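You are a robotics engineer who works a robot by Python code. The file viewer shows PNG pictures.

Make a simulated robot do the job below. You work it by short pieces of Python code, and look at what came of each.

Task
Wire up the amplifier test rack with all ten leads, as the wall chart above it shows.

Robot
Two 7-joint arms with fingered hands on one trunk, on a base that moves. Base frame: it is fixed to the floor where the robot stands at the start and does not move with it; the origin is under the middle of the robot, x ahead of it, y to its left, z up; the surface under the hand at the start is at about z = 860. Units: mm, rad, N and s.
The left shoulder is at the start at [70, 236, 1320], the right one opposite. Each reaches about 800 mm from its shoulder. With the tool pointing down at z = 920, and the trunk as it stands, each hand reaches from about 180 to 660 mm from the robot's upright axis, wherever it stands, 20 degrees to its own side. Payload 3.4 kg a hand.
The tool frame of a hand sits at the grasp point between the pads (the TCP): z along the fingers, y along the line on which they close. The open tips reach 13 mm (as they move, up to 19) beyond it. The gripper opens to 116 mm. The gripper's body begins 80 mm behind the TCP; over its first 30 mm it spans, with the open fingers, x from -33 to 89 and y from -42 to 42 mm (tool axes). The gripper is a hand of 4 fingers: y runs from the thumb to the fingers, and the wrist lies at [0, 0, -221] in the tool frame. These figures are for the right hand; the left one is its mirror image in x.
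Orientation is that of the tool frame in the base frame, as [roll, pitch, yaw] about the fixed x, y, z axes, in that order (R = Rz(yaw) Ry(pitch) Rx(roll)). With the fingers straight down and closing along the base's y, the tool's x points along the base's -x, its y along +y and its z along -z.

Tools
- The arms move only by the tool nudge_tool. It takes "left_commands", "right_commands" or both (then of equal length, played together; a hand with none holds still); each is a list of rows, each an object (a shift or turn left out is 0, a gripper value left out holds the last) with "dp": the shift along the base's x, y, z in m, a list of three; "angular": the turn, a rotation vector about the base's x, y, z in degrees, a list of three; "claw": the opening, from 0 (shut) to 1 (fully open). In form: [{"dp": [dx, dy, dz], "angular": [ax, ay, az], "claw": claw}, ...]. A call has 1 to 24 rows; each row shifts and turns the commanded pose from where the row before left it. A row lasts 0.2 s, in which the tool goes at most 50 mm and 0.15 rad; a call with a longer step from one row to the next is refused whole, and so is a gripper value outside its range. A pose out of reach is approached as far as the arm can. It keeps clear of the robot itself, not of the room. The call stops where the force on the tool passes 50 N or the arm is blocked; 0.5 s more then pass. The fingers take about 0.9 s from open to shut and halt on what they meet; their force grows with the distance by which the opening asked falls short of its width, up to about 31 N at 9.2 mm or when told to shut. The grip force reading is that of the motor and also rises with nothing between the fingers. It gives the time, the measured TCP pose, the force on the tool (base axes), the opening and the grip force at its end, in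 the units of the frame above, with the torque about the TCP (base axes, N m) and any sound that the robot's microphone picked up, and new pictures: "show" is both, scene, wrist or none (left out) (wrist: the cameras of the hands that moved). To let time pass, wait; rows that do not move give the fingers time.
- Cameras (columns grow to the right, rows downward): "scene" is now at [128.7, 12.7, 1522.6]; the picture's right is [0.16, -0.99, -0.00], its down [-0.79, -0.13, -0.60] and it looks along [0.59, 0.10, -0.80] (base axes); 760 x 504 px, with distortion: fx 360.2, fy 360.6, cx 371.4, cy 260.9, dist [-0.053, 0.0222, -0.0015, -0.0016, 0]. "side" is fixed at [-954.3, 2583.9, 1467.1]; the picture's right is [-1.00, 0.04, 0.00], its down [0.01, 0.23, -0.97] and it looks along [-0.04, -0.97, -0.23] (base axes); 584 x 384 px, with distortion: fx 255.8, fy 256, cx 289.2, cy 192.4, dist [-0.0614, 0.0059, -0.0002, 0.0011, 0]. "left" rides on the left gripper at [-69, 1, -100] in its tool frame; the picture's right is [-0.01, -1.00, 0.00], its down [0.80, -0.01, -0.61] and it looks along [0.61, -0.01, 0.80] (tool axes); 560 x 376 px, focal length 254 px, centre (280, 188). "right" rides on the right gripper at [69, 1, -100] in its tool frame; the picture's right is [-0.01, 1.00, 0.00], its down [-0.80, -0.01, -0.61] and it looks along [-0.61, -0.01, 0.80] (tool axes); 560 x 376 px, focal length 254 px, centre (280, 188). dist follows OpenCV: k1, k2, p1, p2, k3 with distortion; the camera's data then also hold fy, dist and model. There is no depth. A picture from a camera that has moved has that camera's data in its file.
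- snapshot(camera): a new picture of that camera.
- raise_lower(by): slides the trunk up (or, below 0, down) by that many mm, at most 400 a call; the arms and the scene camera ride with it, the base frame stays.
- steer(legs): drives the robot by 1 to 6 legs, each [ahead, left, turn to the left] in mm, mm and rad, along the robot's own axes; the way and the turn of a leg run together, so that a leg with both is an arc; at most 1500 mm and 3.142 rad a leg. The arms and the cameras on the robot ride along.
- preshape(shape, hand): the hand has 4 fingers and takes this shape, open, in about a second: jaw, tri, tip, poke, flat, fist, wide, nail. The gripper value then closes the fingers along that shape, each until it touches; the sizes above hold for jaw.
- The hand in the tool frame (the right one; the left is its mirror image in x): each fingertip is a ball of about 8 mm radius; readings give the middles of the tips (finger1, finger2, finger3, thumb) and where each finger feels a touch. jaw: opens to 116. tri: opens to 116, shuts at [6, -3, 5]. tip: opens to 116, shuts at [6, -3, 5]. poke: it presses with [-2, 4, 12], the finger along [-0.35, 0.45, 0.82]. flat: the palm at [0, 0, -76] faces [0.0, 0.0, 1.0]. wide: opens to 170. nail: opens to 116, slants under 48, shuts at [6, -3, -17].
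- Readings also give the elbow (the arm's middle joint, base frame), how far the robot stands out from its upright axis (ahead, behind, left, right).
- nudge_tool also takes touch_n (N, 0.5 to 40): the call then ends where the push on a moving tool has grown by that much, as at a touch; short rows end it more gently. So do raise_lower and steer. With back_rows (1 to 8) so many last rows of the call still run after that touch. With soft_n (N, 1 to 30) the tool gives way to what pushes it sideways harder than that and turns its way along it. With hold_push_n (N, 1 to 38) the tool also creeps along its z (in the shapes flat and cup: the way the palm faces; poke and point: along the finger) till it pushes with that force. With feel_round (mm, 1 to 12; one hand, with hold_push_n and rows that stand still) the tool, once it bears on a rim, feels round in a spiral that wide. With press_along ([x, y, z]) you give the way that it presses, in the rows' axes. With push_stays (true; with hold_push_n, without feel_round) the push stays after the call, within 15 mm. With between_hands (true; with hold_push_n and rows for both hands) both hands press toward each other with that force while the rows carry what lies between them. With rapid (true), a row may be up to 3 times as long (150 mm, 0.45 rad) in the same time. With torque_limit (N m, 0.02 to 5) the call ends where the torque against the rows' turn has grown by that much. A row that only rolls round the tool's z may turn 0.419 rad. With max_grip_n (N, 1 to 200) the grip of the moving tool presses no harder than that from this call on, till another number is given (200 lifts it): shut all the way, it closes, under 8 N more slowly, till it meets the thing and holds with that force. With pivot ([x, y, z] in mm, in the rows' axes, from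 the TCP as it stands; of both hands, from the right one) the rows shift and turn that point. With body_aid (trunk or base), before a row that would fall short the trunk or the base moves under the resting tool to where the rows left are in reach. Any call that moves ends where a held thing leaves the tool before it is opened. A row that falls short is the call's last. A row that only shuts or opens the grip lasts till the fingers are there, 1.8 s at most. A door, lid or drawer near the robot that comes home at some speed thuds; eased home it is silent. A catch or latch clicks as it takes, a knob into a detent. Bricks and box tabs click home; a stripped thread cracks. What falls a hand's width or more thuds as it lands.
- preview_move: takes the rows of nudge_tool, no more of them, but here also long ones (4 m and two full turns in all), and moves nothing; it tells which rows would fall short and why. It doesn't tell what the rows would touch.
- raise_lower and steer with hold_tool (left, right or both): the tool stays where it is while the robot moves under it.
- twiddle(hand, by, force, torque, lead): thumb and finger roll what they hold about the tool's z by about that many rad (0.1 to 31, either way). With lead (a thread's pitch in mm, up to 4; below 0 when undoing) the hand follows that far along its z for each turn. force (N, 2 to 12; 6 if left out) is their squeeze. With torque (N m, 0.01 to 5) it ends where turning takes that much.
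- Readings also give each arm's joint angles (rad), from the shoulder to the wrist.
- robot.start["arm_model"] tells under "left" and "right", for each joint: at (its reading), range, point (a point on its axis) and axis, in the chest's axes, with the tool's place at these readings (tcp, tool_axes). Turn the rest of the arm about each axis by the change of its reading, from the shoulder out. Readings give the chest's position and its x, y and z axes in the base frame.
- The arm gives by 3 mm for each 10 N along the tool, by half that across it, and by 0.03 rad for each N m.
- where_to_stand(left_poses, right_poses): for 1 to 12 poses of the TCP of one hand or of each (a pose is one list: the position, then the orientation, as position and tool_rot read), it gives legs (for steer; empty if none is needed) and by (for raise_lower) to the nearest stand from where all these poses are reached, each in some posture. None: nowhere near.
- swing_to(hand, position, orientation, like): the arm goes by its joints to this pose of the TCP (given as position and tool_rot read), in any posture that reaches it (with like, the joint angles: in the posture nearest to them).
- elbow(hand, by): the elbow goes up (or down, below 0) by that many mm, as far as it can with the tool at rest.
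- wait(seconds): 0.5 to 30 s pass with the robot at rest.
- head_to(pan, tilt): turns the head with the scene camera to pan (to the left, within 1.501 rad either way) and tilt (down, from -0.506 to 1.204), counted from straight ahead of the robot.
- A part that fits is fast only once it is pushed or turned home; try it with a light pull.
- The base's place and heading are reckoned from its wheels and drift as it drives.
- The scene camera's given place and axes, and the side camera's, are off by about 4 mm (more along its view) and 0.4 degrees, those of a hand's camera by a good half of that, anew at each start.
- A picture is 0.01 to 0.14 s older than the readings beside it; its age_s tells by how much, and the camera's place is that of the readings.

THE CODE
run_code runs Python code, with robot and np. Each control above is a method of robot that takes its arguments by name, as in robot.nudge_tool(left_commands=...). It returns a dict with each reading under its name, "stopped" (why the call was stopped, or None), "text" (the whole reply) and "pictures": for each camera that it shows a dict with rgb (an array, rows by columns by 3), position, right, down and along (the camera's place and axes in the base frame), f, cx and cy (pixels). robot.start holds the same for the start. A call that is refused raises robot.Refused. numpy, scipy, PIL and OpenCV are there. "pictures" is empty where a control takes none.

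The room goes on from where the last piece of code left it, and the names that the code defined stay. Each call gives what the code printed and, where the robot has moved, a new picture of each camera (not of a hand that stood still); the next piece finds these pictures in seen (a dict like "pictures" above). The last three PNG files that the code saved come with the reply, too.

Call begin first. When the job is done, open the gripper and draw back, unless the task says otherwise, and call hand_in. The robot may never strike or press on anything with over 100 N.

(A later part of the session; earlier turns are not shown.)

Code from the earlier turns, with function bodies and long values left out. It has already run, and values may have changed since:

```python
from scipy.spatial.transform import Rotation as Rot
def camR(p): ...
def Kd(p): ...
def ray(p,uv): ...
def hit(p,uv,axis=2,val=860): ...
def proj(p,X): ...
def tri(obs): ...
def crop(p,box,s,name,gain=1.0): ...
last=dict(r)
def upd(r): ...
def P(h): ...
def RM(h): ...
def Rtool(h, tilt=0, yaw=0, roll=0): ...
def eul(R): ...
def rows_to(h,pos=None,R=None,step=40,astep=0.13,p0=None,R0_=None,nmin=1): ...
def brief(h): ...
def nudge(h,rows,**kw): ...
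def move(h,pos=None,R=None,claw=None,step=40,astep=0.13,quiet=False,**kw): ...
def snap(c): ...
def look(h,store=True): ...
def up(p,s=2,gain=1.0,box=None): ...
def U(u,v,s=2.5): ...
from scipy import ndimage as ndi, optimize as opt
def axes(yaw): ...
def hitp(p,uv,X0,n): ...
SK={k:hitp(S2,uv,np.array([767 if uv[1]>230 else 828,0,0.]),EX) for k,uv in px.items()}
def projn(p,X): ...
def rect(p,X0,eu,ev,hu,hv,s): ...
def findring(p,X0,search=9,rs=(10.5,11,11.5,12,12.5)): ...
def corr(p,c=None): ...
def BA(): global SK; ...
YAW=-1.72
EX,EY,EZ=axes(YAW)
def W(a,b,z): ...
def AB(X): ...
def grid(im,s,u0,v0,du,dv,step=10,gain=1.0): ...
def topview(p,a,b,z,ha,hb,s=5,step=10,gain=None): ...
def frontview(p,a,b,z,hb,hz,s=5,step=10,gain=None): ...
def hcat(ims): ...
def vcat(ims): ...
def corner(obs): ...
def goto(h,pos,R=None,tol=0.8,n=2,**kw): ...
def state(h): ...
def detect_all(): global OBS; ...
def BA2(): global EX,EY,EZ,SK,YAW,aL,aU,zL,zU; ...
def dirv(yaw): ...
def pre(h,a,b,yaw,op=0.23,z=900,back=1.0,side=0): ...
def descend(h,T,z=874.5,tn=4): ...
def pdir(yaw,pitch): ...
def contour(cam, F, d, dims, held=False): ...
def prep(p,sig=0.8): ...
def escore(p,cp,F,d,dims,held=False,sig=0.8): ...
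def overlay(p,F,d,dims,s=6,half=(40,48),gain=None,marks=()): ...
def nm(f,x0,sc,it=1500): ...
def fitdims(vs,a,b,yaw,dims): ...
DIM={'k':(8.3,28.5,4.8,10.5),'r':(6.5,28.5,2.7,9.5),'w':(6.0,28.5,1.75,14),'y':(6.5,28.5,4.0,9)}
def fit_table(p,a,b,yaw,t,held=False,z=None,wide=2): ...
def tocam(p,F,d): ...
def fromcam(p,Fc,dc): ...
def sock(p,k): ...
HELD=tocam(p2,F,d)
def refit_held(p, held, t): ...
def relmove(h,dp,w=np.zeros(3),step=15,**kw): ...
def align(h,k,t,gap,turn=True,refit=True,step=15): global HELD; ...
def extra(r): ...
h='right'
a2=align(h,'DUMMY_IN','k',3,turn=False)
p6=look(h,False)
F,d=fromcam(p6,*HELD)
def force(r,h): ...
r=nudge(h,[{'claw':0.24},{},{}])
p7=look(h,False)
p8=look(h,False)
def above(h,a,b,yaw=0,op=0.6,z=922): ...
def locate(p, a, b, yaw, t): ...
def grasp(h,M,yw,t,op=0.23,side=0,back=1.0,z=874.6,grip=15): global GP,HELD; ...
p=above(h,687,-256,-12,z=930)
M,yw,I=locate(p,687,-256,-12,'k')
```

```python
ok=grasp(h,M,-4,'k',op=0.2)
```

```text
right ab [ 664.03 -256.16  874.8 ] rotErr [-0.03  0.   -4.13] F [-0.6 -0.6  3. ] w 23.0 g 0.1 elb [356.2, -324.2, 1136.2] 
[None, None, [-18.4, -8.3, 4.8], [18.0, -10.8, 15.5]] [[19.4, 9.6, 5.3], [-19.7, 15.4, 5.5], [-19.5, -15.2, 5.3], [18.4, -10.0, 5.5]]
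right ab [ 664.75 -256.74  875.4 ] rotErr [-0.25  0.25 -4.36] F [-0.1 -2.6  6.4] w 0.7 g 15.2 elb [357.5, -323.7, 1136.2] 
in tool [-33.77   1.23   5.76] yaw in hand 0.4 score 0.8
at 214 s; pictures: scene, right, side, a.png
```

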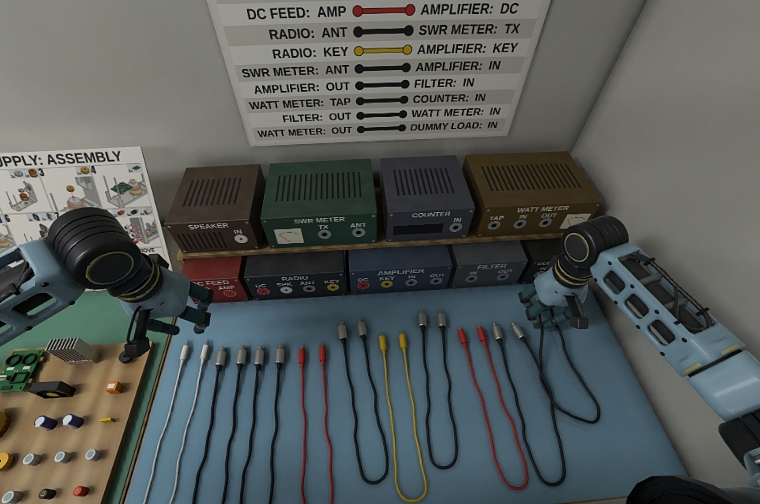

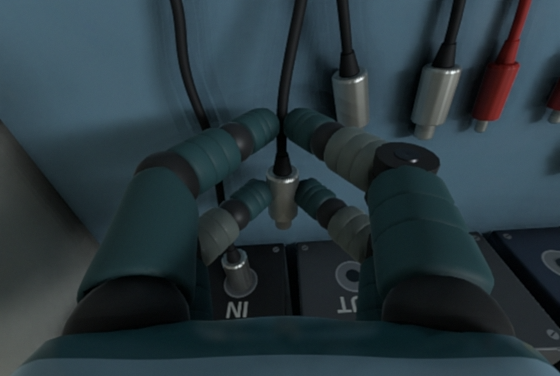

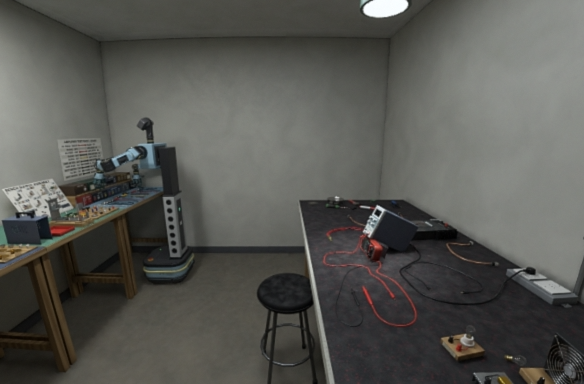

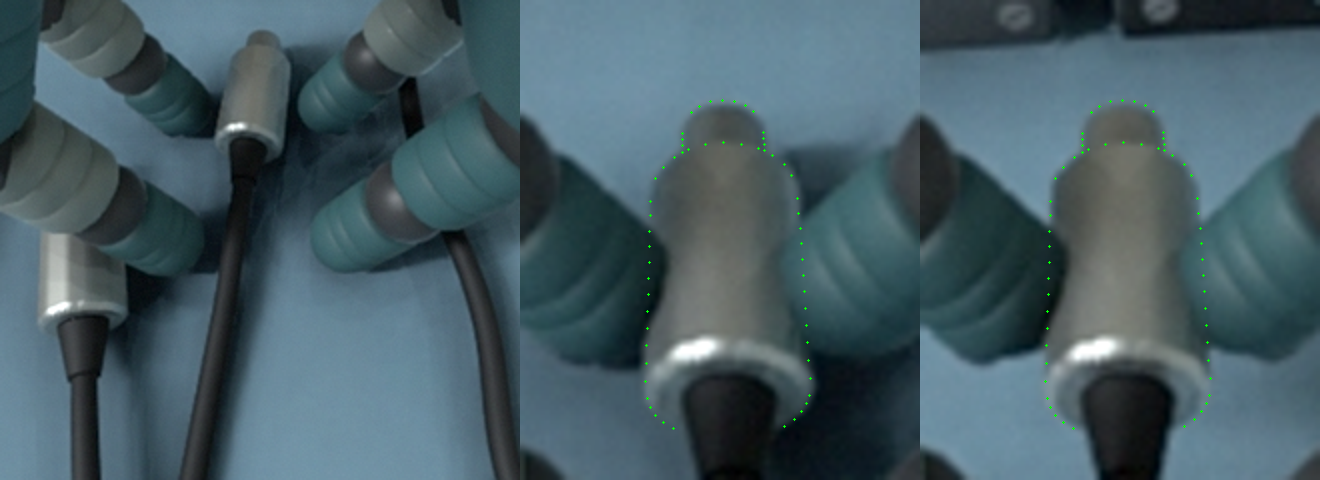

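```python
def carry(h,k,t,gap=45,zlift=None,via=(),step=25):
    S=SK[k]; tgt=S-(gap+45)*EX+6*EZ
    z=max(tgt[2],P(h)[2]) if zlift is None else zlift
    for v in [np.array([*P(h)[:2],z])]+[W(*v) for v in via]+[np.array([*tgt[:2],z]),tgt]:
        if np.linalg.norm(v-P(h))<4: continue
        R=Rtool(h,0,YAW) if np.linalg.norm(v[:2]-tgt[:2])<5 else None
        r=move(h,v,R,step=step,quiet=True)
        F=np.linalg.norm(last[h+'_wrist_force'])
        if r['stopped'] or F>3.5: state(h); print('CARRY STOP'); return False
    state(h); return True
DONE={'DUMMY_IN':'k'}
def push(h,k,t,gap=3,fmax=17):
    Lp=DIM[t][3];cmd=-gap;snapd=False;log=[];res='full'
    r=nudge(h,[{},{},{}]);F0=force(r,h)
    for i in range(24):
        st=2.0 if not snapd else 1.5
        r=nudge(h,[{'dp':(EX*st/1000).tolist()},{},{}]);cmd+=st
        Fm=force(r,h)-F0;dep=cmd+Fm[0]/2.2
        log.append('%.1f:%.0f(%.0f,%.0f)'%(dep,-Fm[0],Fm[1],Fm[2]))
        if 'heard' in r['text']: snapd=snapd or 'snap' in r['text'] or 'click' in r['text']
        if r['stopped'] or 'out of reach' in r['text']: res='stop';break
        if not snapd and -Fm[0]>6.5 and dep<2.5: res='miss';break
        if snapd and -Fm[0]>12 and last_f<-Fm[0]: res='home';break
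        if -Fm[0]>fmax: res='home' if snapd else 'hard';break
        last_f=-Fm[0]
    print('  push',res,' '.join(log)); return res,-Fm[0],F0
def release(h,k,t,f,F0,op=0.24):
    r=nudge(h,[{'dp':(-EX*(f/2.3)/2000).tolist()}]*2+[{},{}]);log=[force(r,h)[0]-F0[0]];a0=P(h)@EX
    for i in range(5):
        if log[-1]>2.5: break
        r=nudge(h,[{'dp':(-EX*0.0011).tolist()},{},{}]);log.append(force(r,h)[0]-F0[0])
    print('  pull test',np.round(log,1),'moved',round(P(h)@EX-a0,1))
    r=nudge(h,[{'dp':(EX*(log[-1]+3)/2.3/2000).tolist()}]*2+[{},{}])
    nudge(h,[{'claw':op},{}]); q1=look(h,False)
    relmove(h,-5*EX); relmove(h,42*EZ-8*EX); relmove(h,-22*EX+6*EZ); q2=look(h,False)
    DONE[k]=t
    return q1,q2,log[-1]>2.5
def insert(h,k,t,dz=0):
    global AL
    a1=align(h,k,t,24); a2=align(h,k,t,20); a3=align(h,k,t,3,turn=False); AL=a3
    if dz: relmove(h,dz*EZ)
    q0=look(h,False)
    res,f,F0=push(h,k,t)
    ims=[overlay(q0,*fromcam(q0,*HELD),DIM[t],4,marks=[a3[3]])]
    q=look(h,False); ims.append(overlay(q,*fromcam(q,*HELD),DIM[t],4,marks=[a3[3]]))
    if res=='home':
        q1,q2,ok=release(h,k,t,f,F0)
        ims+=[up(x,3,1.7 if h=='right' else 1.3,(220,120,340,248)) for x in(q1,q2)]
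    hcat(ims).save('b.png'); state(h); return res
if carry(h,'WATT_OUT','k'): insert(h,'WATT_OUT','k')
```

```text
right ab [ 735.93 -289.16 1000.3 ] rotErr [0.21 0.05 0.16] F [-0.8 -0.8 -1.1] w 0.5 g 14.8 elb [424.4, -324.0, 1180.3] 
  refit [-0.01 -0.09 -0.35] 0.871 0.882
  align: tip-sock [-46.66   3.5   -0.53] sock-SK [ 0.   -0.61 -0.36] ring True turn [ 0.    0.12 -0.38]
  refit [-0.04  0.04  0.01] 0.856 0.857
  align: tip-sock [-22.47   0.17  -0.1 ] sock-SK [-0.  -1.5  0.2] ring True turn [-0.   -0.1   0.01]
  refit [ 0.03 -0.02  0.05] 0.825 0.825
  align: tip-sock [-18.88   0.52  -0.21] sock-SK [ 0.   -0.28 -0.1 ] ring True turn [0. 0. 0.]
  push miss -0.8:-0(0,-0) 0.6:1(0,0) 0.7:5(1,0) 1.0:9(1,0)
right ab [ 782.76 -292.98 1002.9 ] rotErr [ 0.17  0.68 -0.12] F [-10.1   1.1   0.1] w 0.5 g 15.2 elb [473.1, -291.3, 1198.5]
at 233 s; pictures: scene, right, side, b.png
```

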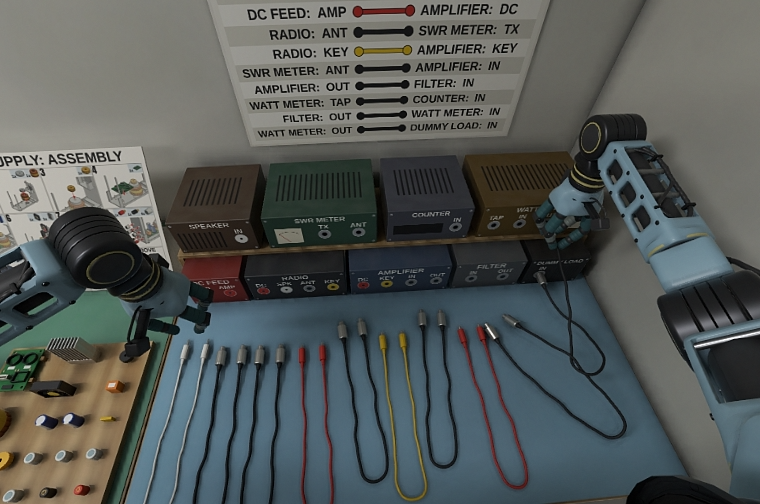

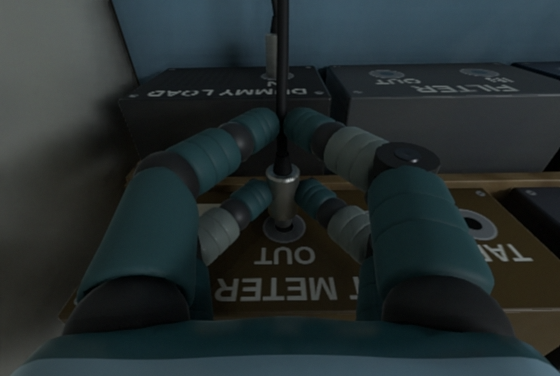

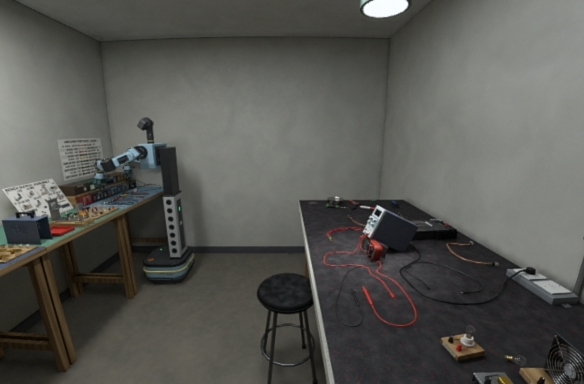

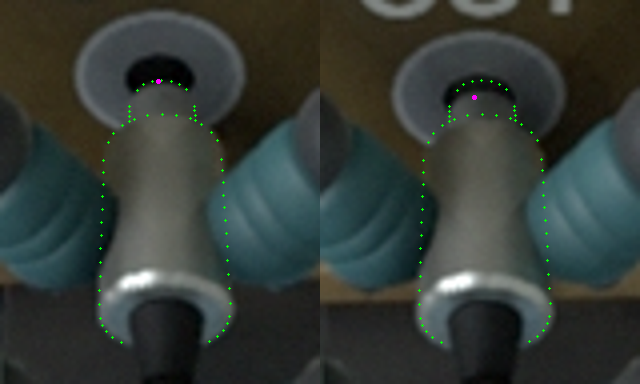

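```python
def ringfit(p,X0,r0=13.1):
    # partial ring (upper and side arcs), returns centre on the panel plane
    cp=corr(p);s=4;H=22
    im=rect(cp,X0,-EY,-EZ,H,H,s).astype(np.float32); g=ndi.gaussian_filter(np.log(im.mean(2)+15),1.5);gy,gx=np.gradient(g)
    th=np.radians(np.linspace(155,385,40))
    def sc(q):
        xs=H*s+s*(q[0]+q[2]*np.cos(th));ys=H*s+s*(q[1]+q[2]*np.sin(th))
        return -(ndi.map_coordinates(gx,[ys,xs],order=1)*np.cos(th)+ndi.map_coordinates(gy,[ys,xs],order=1)*np.sin(th))
    best=max(((np.clip(sc([u,v,r0]),-.05,.06).mean(),u,v) for u in np.arange(-4,4.1,.5) for v in np.arange(-4,4.1,.5)))
    q=nm(lambda q:-sc(q).mean()+0.02*(q[2]-r0)**2,[best[1],best[2],r0],[.3,.3,.2],200).x
    return X0-EY*q[0]-EZ*q[1],q[2],np.percentile(sc(q),15)
r=nudge(h,[{'dp':(-EX*0.0035).tolist()},{},{}]);print(force(r,h))
q=look(h,False);S,rr,lo_=ringfit(q,SK['WATT_OUT']);print(AB(S),rr,lo_)
H2=refit_held(q,HELD,'k');F,d=fromcam(q,*H2);print(AB(F+10.5*d-S))
hcat([overlay(x,*fromcam(x,*HELD),DIM['k'],8,half=(35,48),gain=2,marks=[S]) for x in(AL[0],q)]).save('a.png')
```

```text
[-6.05 -0.15  0.12]
[ 827.03 -291.25  996.25] 12.929314505953094 0.11675083496349552
  refit [-1.01  0.28 -0.67] 0.693 0.758
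[-1.69 -0.39  0.11]
at 235 s; pictures: scene, side, a.png
```

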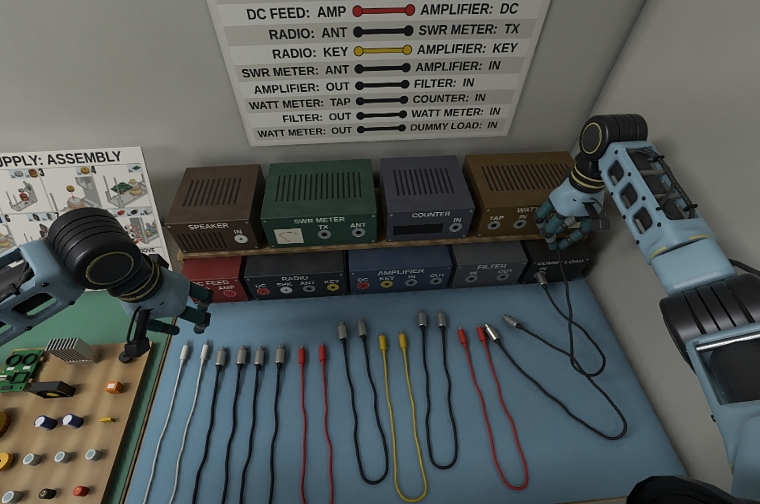

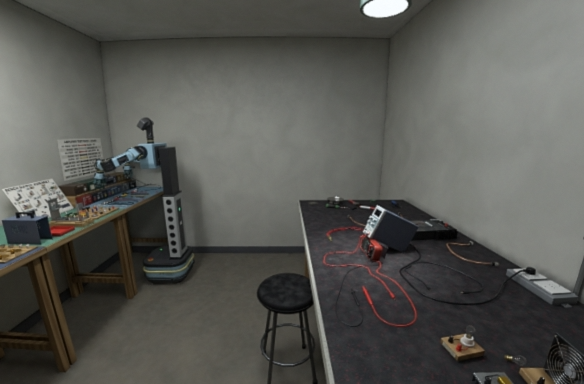

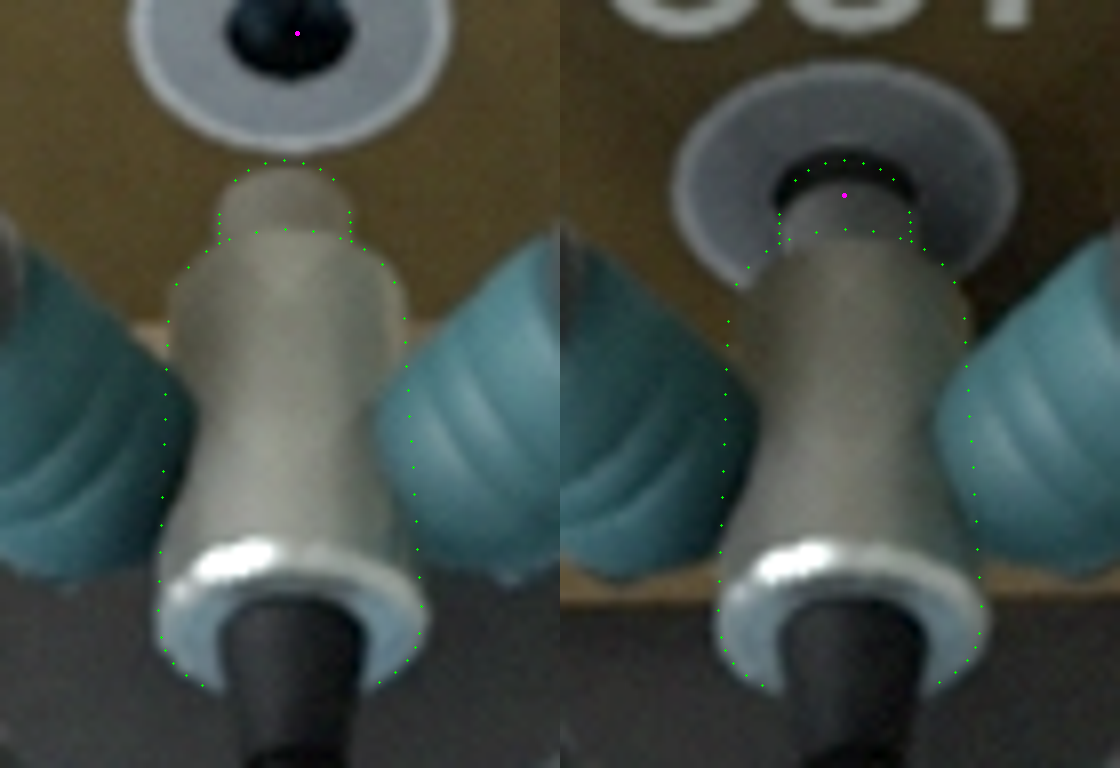

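```python
def refit_held(p,held,t):
    cp=corr(p);F,d=fromcam(p,*held);dims=DIM[t];zt=p['Rt'][:,2];s=np.cross(d,zt);s/=np.linalg.norm(s);M=F-14.2*d
    dh=np.cross(zt,s)
    def mk(x):
        d2=Rot.from_rotvec(-zt*np.radians(x[2])-s*np.radians(x[3])).apply(d); return M+x[0]*dh+x[1]*s+14.2*d2,d2
    s0=escore(p,cp,F,d,dims,True);best=None
    for x0 in([0,0,0,0],[0,0,0,3],[0,0,0,-3],[-1.5,0,0,0]):
        r=nm(lambda x:-escore(p,cp,*mk(x),dims,True),x0,[.7,.5,1.5,2],220)
        if best is None or r.fun<best.fun: best=r
    F2,d2=mk(best.x)
    print('  refit',best.x,round(s0,3),round(-best.fun,3),'pitch',round(np.degrees(np.arcsin(d2[2])),1)); return tocam(p,F2,d2)
for x in(GP[1],GP[2],AL[0],q): refit_held(x,HELD,'k')
relmove(h,-12*EX); q=look(h,False); H2=refit_held(q,HELD,'k');F,d=fromcam(q,*H2);S=ringfit(q,SK['WATT_OUT'])[0];print(AB(F+10.5*d-S),AB(d))
hcat([overlay(GP[1],*fromcam(GP[1],*HELD),DIM['k'],8,half=(35,48),gain=2),overlay(q,F,d,DIM['k'],8,half=(35,48),gain=2,marks=[S])]).save('a.png')
```

```text
refit [ 0.23 -0.15  0.25 -1.22] 0.801 0.808 pitch -1.2
  refit [ 0.54  0.04  0.02 -3.51] 0.766 0.787 pitch -3.4
  refit [ 0.07 -0.03 -0.02  3.72] 0.825 0.849 pitch 3.6
  refit [-0.71 -0.12 -0.64 -2.59] 0.693 0.795 pitch -2.8
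  refit [-0.18  0.01  1.21  2.54] 0.774 0.792 pitch 2.4
[-10.8    0.31   1.39] [1.   0.02 0.04]
at 236 s; pictures: scene, right, side, a.png
```

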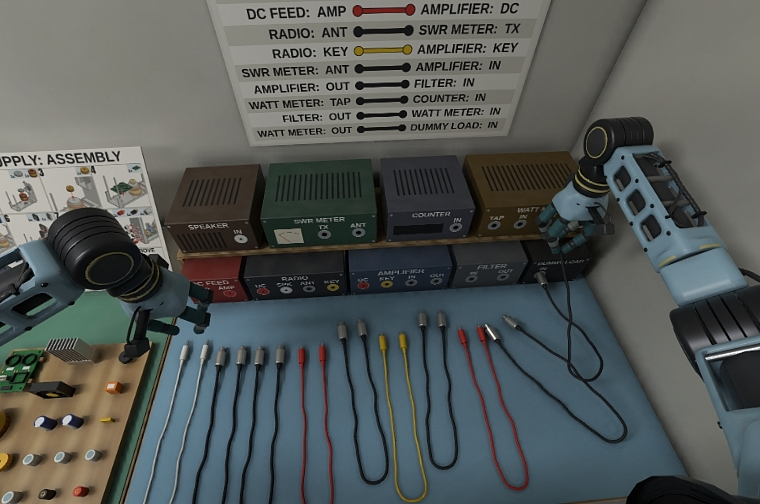

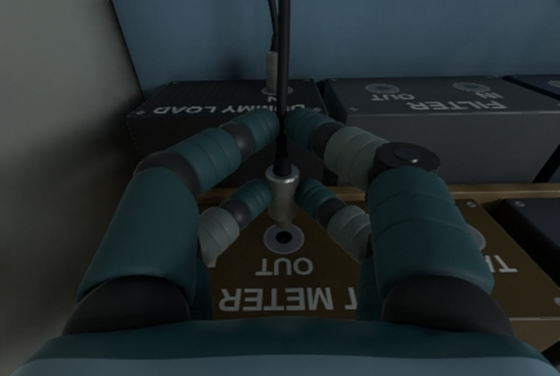

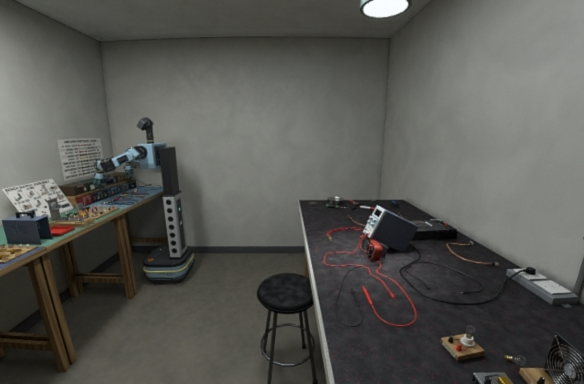

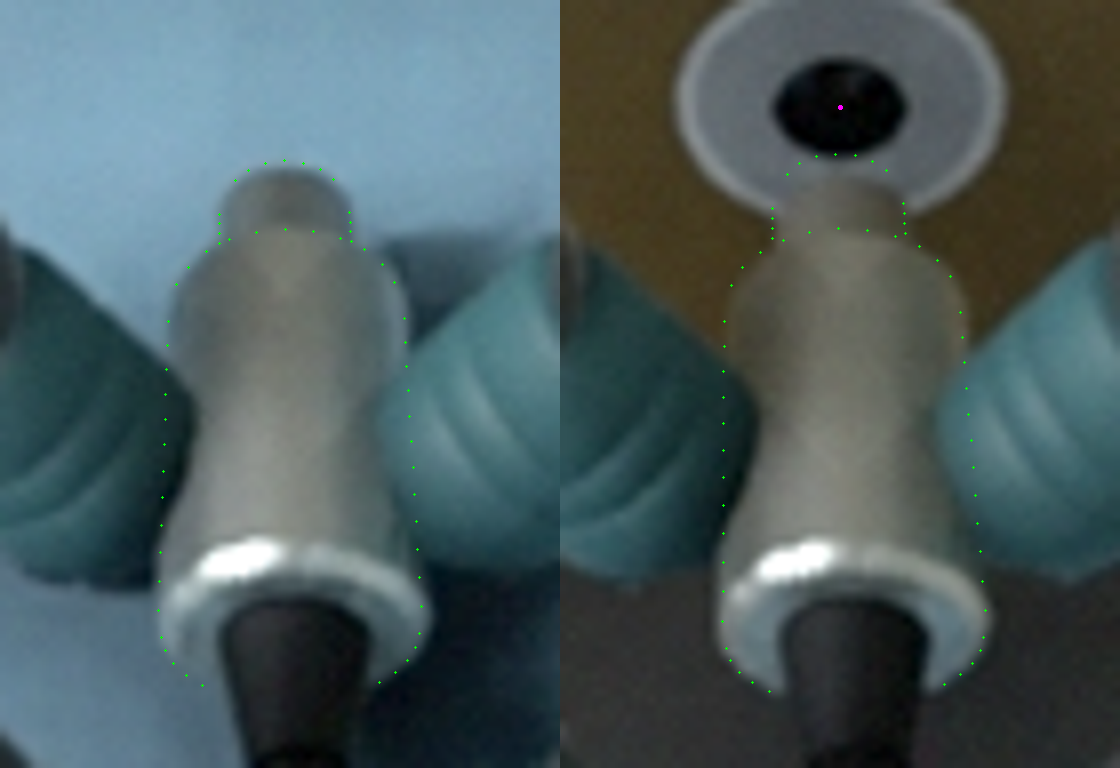

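```python
def refit_held(p,held,t,pitch=True):
    cp=corr(p);F,d=fromcam(p,*held);dims=DIM[t];zt=p['Rt'][:,2];s=np.cross(d,zt);s/=np.linalg.norm(s);M=F-14.2*d
    dh=np.cross(zt,s)
    def mk(x):
        d2=Rot.from_rotvec(-zt*np.radians(x[2])-s*np.radians(x[3])).apply(d); return M+x[0]*dh+x[1]*s+14.2*d2,d2
    s0=escore(p,cp,F,d,dims,True);best=None
    for x0 in([0,0,0,0],[0,0,0,2],[0,0,0,-2],[-1,0,0,0]):
        r=nm(lambda x:-escore(p,cp,*mk(x),dims,True)+(0.003 if pitch else 1)*x[3]**2+0.004*x[0]**2,x0,[.7,.5,1.5,2],200)
        if best is None or r.fun<best.fun: best=r
    F2,d2=mk(best.x)
    print('  refit',best.x,round(s0,3),round(-best.fun,3),'pitch',round(np.degrees(np.arcsin(d2[2])),1)); return tocam(p,F2,d2)
def push(h,k,t,gap=3,fmax=18):
    cmd=-gap;snapd=False;log=[];res='full';last_f=0
    r=nudge(h,[{},{},{}]);F0=force(r,h);dep=cmd
    for i in range(28):
        st=1.5 if (snapd or dep<2.5) else 2.0
        r=nudge(h,[{'dp':(EX*st/1000).tolist()},{},{}]);cmd+=st
        Fm=force(r,h)-F0;dep=cmd+Fm[0]/2.2
        log.append('%.1f:%.0f(%.0f,%.0f)'%(dep,-Fm[0],Fm[1],Fm[2]))
        if 'heard' in r['text']: snapd=snapd or 'snap' in r['text'] or 'click' in r['text']
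        if r['stopped'] or 'out of reach' in r['text']: res='stop';break
        if not snapd and ((-Fm[0]>4.5 and dep<1.5) or (-Fm[0]>7 and dep<3)): res='miss';break
        if snapd and -Fm[0]>12 and last_f<-Fm[0]: res='home';break
        if -Fm[0]>fmax: res='home' if snapd else 'hard';break
        last_f=-Fm[0]
    print('  push',res,' '.join(log)); return res,-Fm[0],F0
def insert(h,k,t,dz=0.6,tries=2):
    global AL,HELD
    a1=align(h,k,t,24); a2=align(h,k,t,20,refit=False); a3=align(h,k,t,3,turn=False,refit=False); AL=a3
    q0=look(h,False);S=ringfit(q0,SK[k])[0];F,d=fromcam(q0,*HELD);e=AB(F+DIM[t][3]*d-S);print('  near',e)
    ims=[overlay(q0,F,d,DIM[t],4,marks=[S])]
    relmove(h,-e[1]*EY+(dz-np.clip(e[2],-1,1)*0.5)*EZ)
    gap=3
    for tr in range(tries+1):
        res,f,F0=push(h,k,t,gap)
        q=look(h,False);S=ringfit(q,SK[k])[0];F,d=fromcam(q,*HELD)
        ims.append(overlay(q,F,d,DIM[t],4,marks=[S]))
        if res!='miss' or tr==tries: break
        cp=corr(q);tip=F+DIM[t][3]*d;v=tip-cp['position'];T=cp['position']+v*((S-cp['position'])@EX)/(v@EX);e=AB(T-S);print('  contact offset',e)
        relmove(h,-(f/2.2+3)*EX);relmove(h,-e[1]*EY-e[2]*EZ)
    if res=='home':
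        q1,q2,ok=release(h,k,t,f,F0)
        ims+=[up(x,3,1.7 if h=='right' else 1.3,(220,120,340,248)) for x in(q2,)]
    hcat(ims).save('b.png'); state(h); return res
relmove(h,-30*EX); q=look(h,False)
for i in range(2): HELD=refit_held(q,HELD,'k')
overlay(q,*fromcam(q,*HELD),DIM['k'],8,half=(35,48),gain=2).save('a.png')
insert(h,'WATT_OUT','k',dz=1.2)
```

```text
refit [-0.28 -0.02  0.09 -0.25] 0.828 0.837 pitch -0.5
  refit [-0.01 -0.    0.01 -0.09] 0.838 0.838 pitch -0.6
  refit [-0.17 -0.09  0.15 -0.28] 0.837 0.842 pitch -0.9
  align: tip-sock [-41.67  -0.55   0.26] sock-SK [ 0.   -0.39 -0.01] ring True turn [-0.03 -0.86 -0.4 ]
  align: tip-sock [-23.96   1.14   0.64] sock-SK [-0.   -1.25 -1.26] ring True turn [0.01 0.36 0.25]
  align: tip-sock [-21.38  -0.46   0.26] sock-SK [ 0.   -1.34 -0.52] ring True turn [0. 0. 0.]
  near [-1.68 -0.02 -1.84]
  push hard -1.5:0(0,1) -0.1:0(-0,0) 1.0:1(0,1) 2.2:2(0,1) 3.9:1(0,1) 5.7:2(0,1) 7.1:3(1,2) 10.2:1(-0,1) 12.2:1(-0,1) 14.4:0(1,1) 15.0:3(-0,1) 14.9:8(1,0) 14.9:12(2,-0) 15.0:17(2,-0) 15.3:20(2,0)
right ab [ 800.26 -292.67 1003.  ] rotErr [-0.06 -0.86 -0.3 ] F [-22.1   1.2  -0.6] w 0.0 g 14.7 elb [487.3, -278.2, 1208.7]
at 267 s; pictures: scene, right, left, side, a.png, b.png
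```

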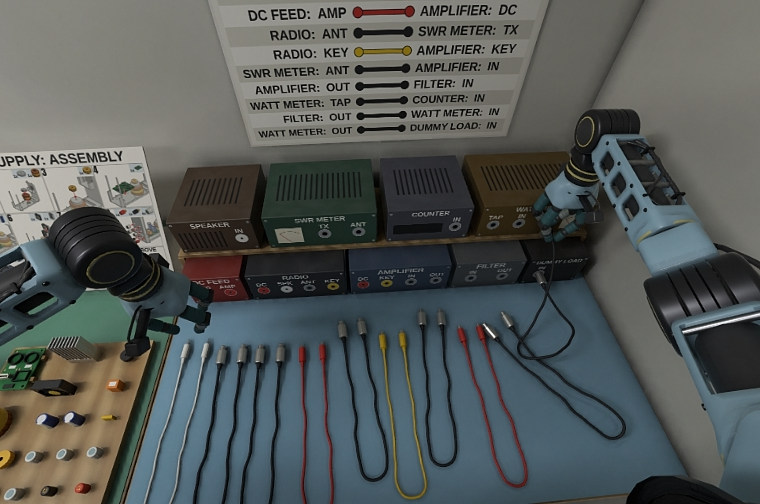

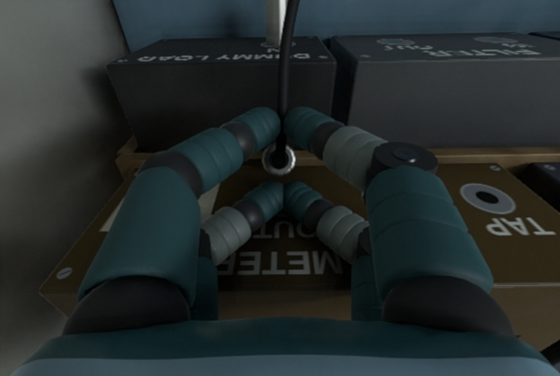

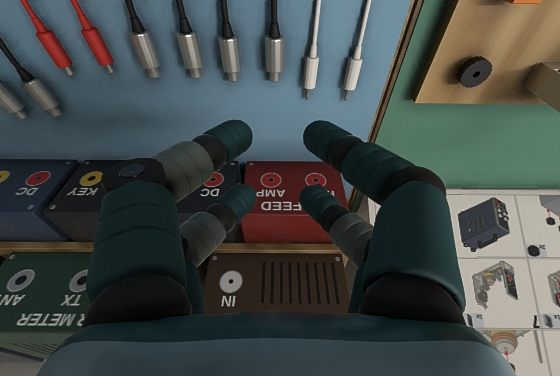

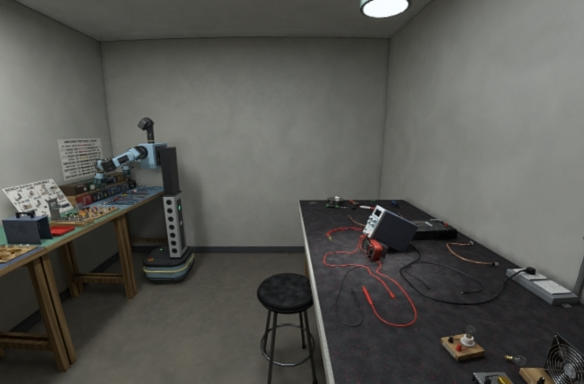

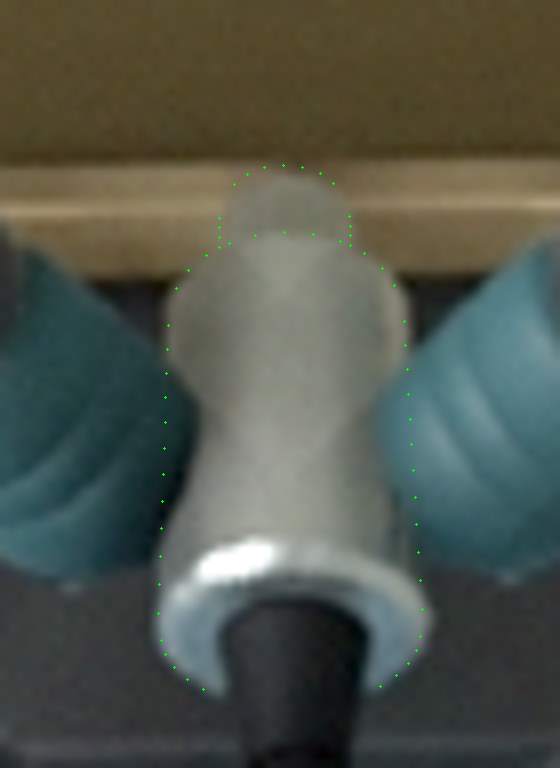

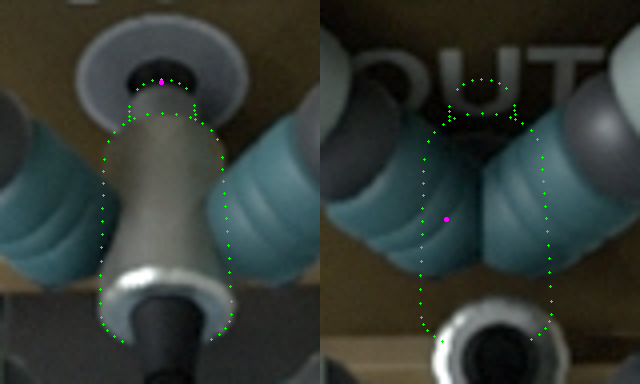

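```python
relmove(h,-15*EX); relmove(h,-65*EX); state(h); print(last['right_fingertips'],last.get('right_touch'))
q=look(h,False); up(q,3,1.7,(150,120,410,376)).save('a.png')
s=snap('scene'); crop(s,(440,190,660,460),4,'b.png',1.3)
```

```text
right ab [ 729.45 -293.45 1003.1 ] rotErr [ 0.08 -0.4  -0.35] F [-0.4  0.1  0.4] w 0.0 g 15.3 elb [415.1, -328.1, 1181.0] 
[[18.8, 9.3, 6.2], [-18.9, 4.1, 1.9], [-19.0, -4.3, 2.2], [18.9, -8.5, 6.5]] [None, [-25.3, 35.3, -38.2], [-26.0, -35.9, -39.8], None]
at 273 s; pictures: scene, right, left, side, a.png, b.png
```

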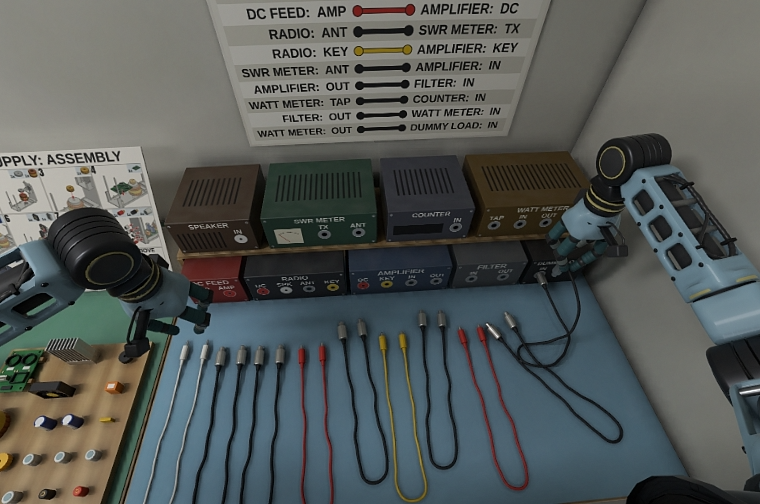

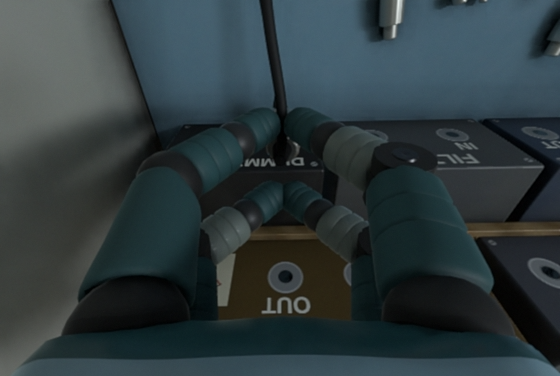

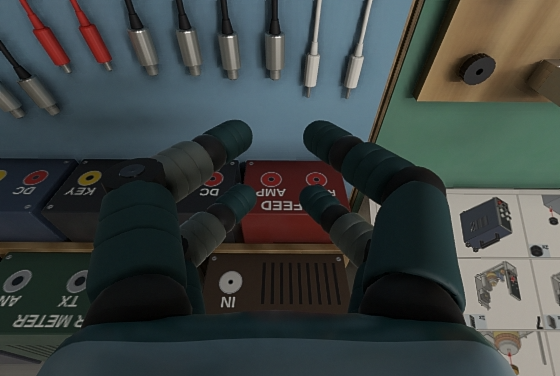

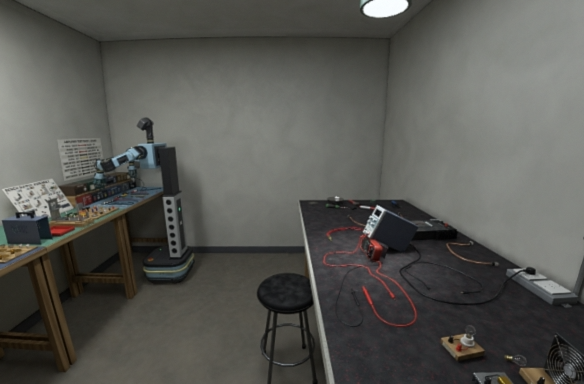

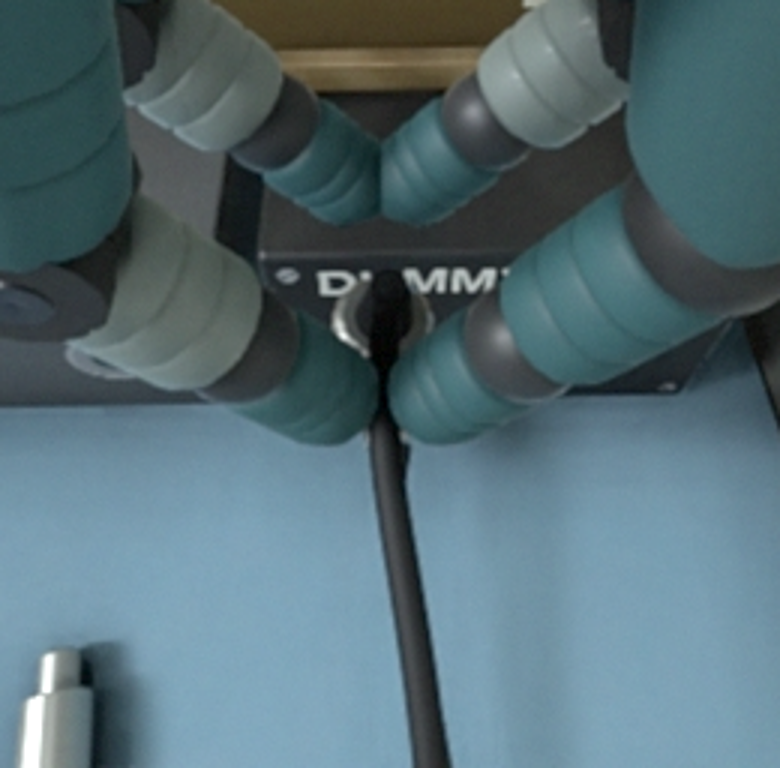

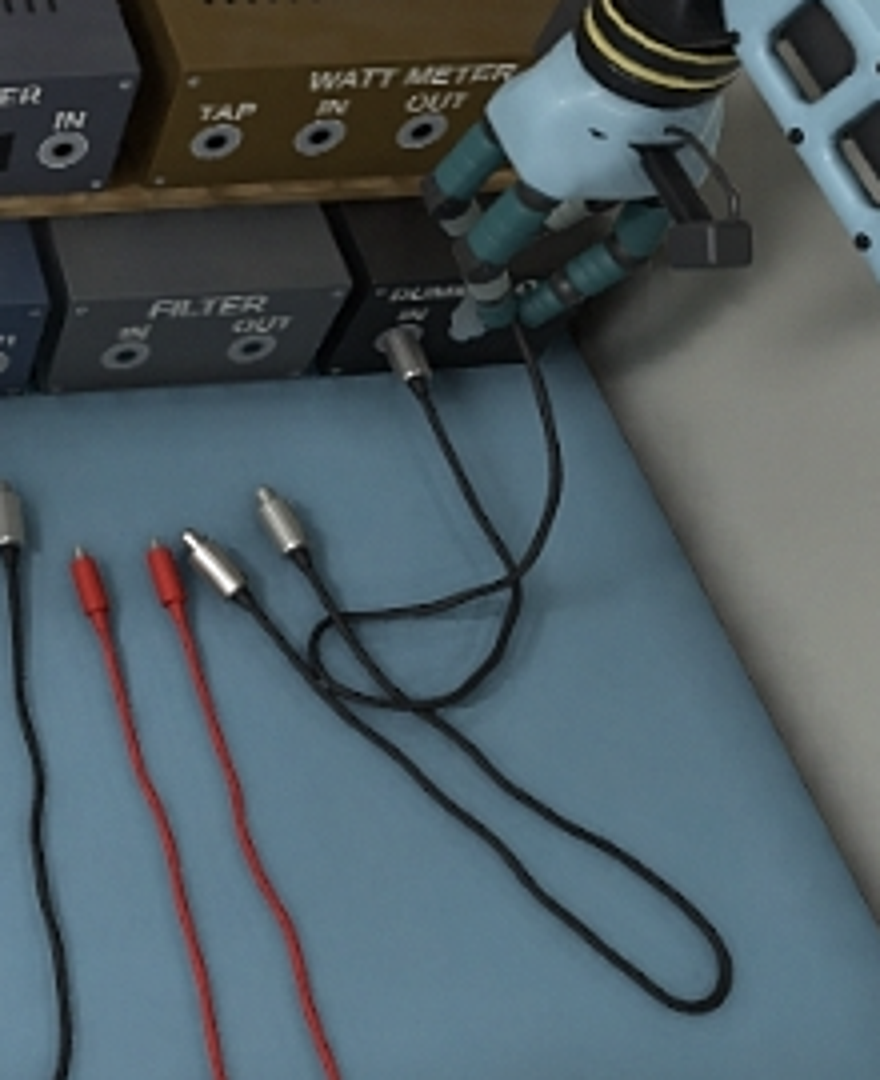

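```python
move(h,W(700,-258,1000),Rtool(h,0,YAW),step=20,quiet=True)
move(h,W(693,-258,930),None,step=15,quiet=True)
r=move(h,W(662,-256,894),None,step=5,touch_n=4,quiet=True); state(h)
q=look(h,False)
nudge(h,[{'claw':0.2},{}]); relmove(h,35*EZ); nudge(h,[{'claw':0.6}]); p=look(h,False)
hcat([up(q,2.5,1.7,(150,120,410,376)),topview(p,660,-250,868,65,80,5)]).save('a.png')
```

```text
right ab [ 662.04 -256.42  894.7 ] rotErr [ 0.09 -0.17 -0.24] F [-2.2  1.   3. ] w 0.0 g 14.3 elb [355.5, -333.9, 1147.0]
at 288 s; pictures: scene, right, side, a.png
```

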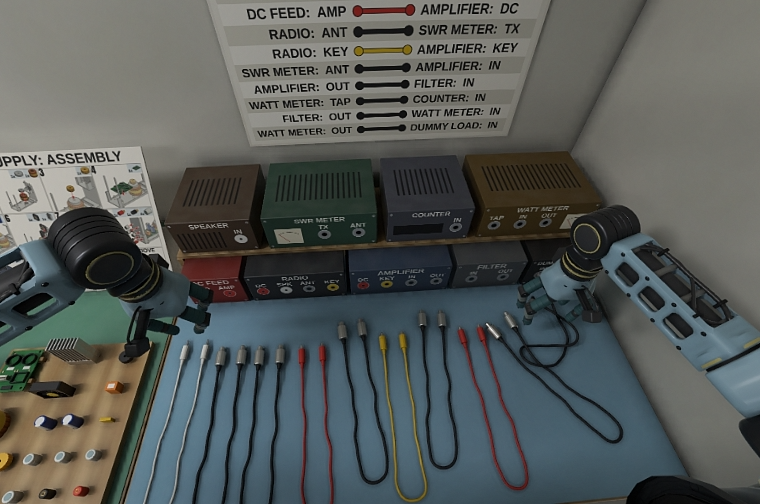

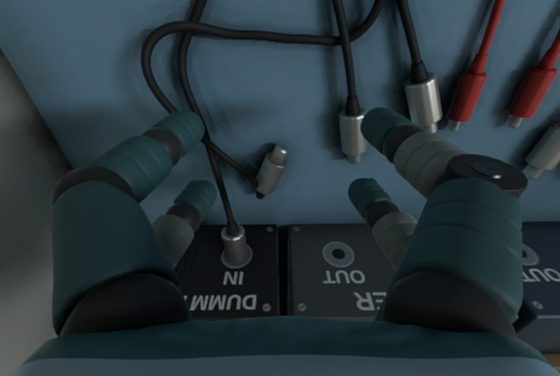

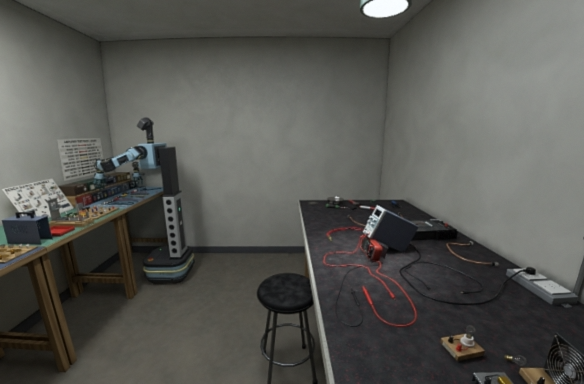

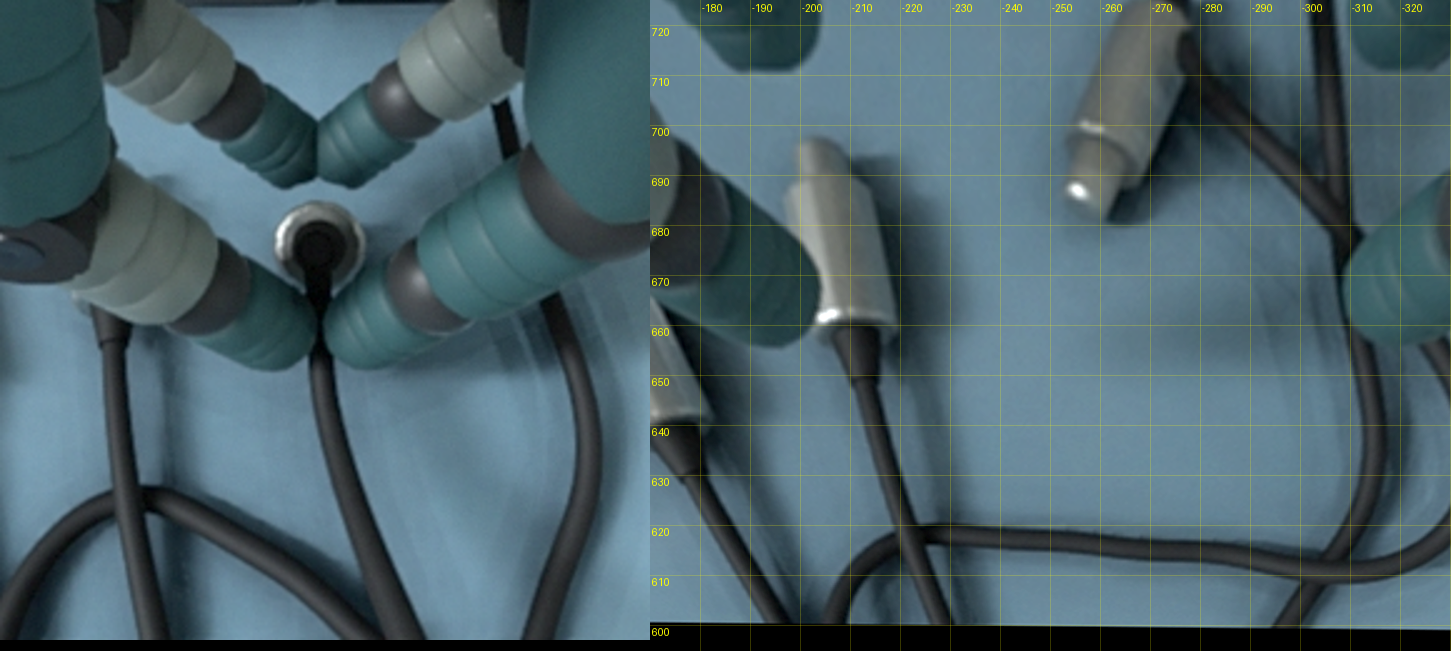

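```python
move(h,W(700,-215,960),Rtool(h,-10,YAW-15),claw=0.9,quiet=True); pA=look(h,False)
move(h,W(690,-150,985),Rtool(h,0,YAW-40),quiet=True); pB=look(h,False)
hcat([up(pA,2.5,1.7,(150,100,450,376)),up(pB,2.5,1.7,(130,100,450,376))]).save('a.png')
s=snap('scene'); crop(s,(460,240,660,460),4,'b.png',1.3); state(h)
```

```text
right ab [ 689.03 -146.98  985.5 ] rotErr [  0.34   0.12 -39.83] F [0.5 0.4 0.5] w 105.0 g 0.1 elb [416.6, -301.2, 1143.5]
at 292 s; pictures: scene, right, side, a.png, b.png
```

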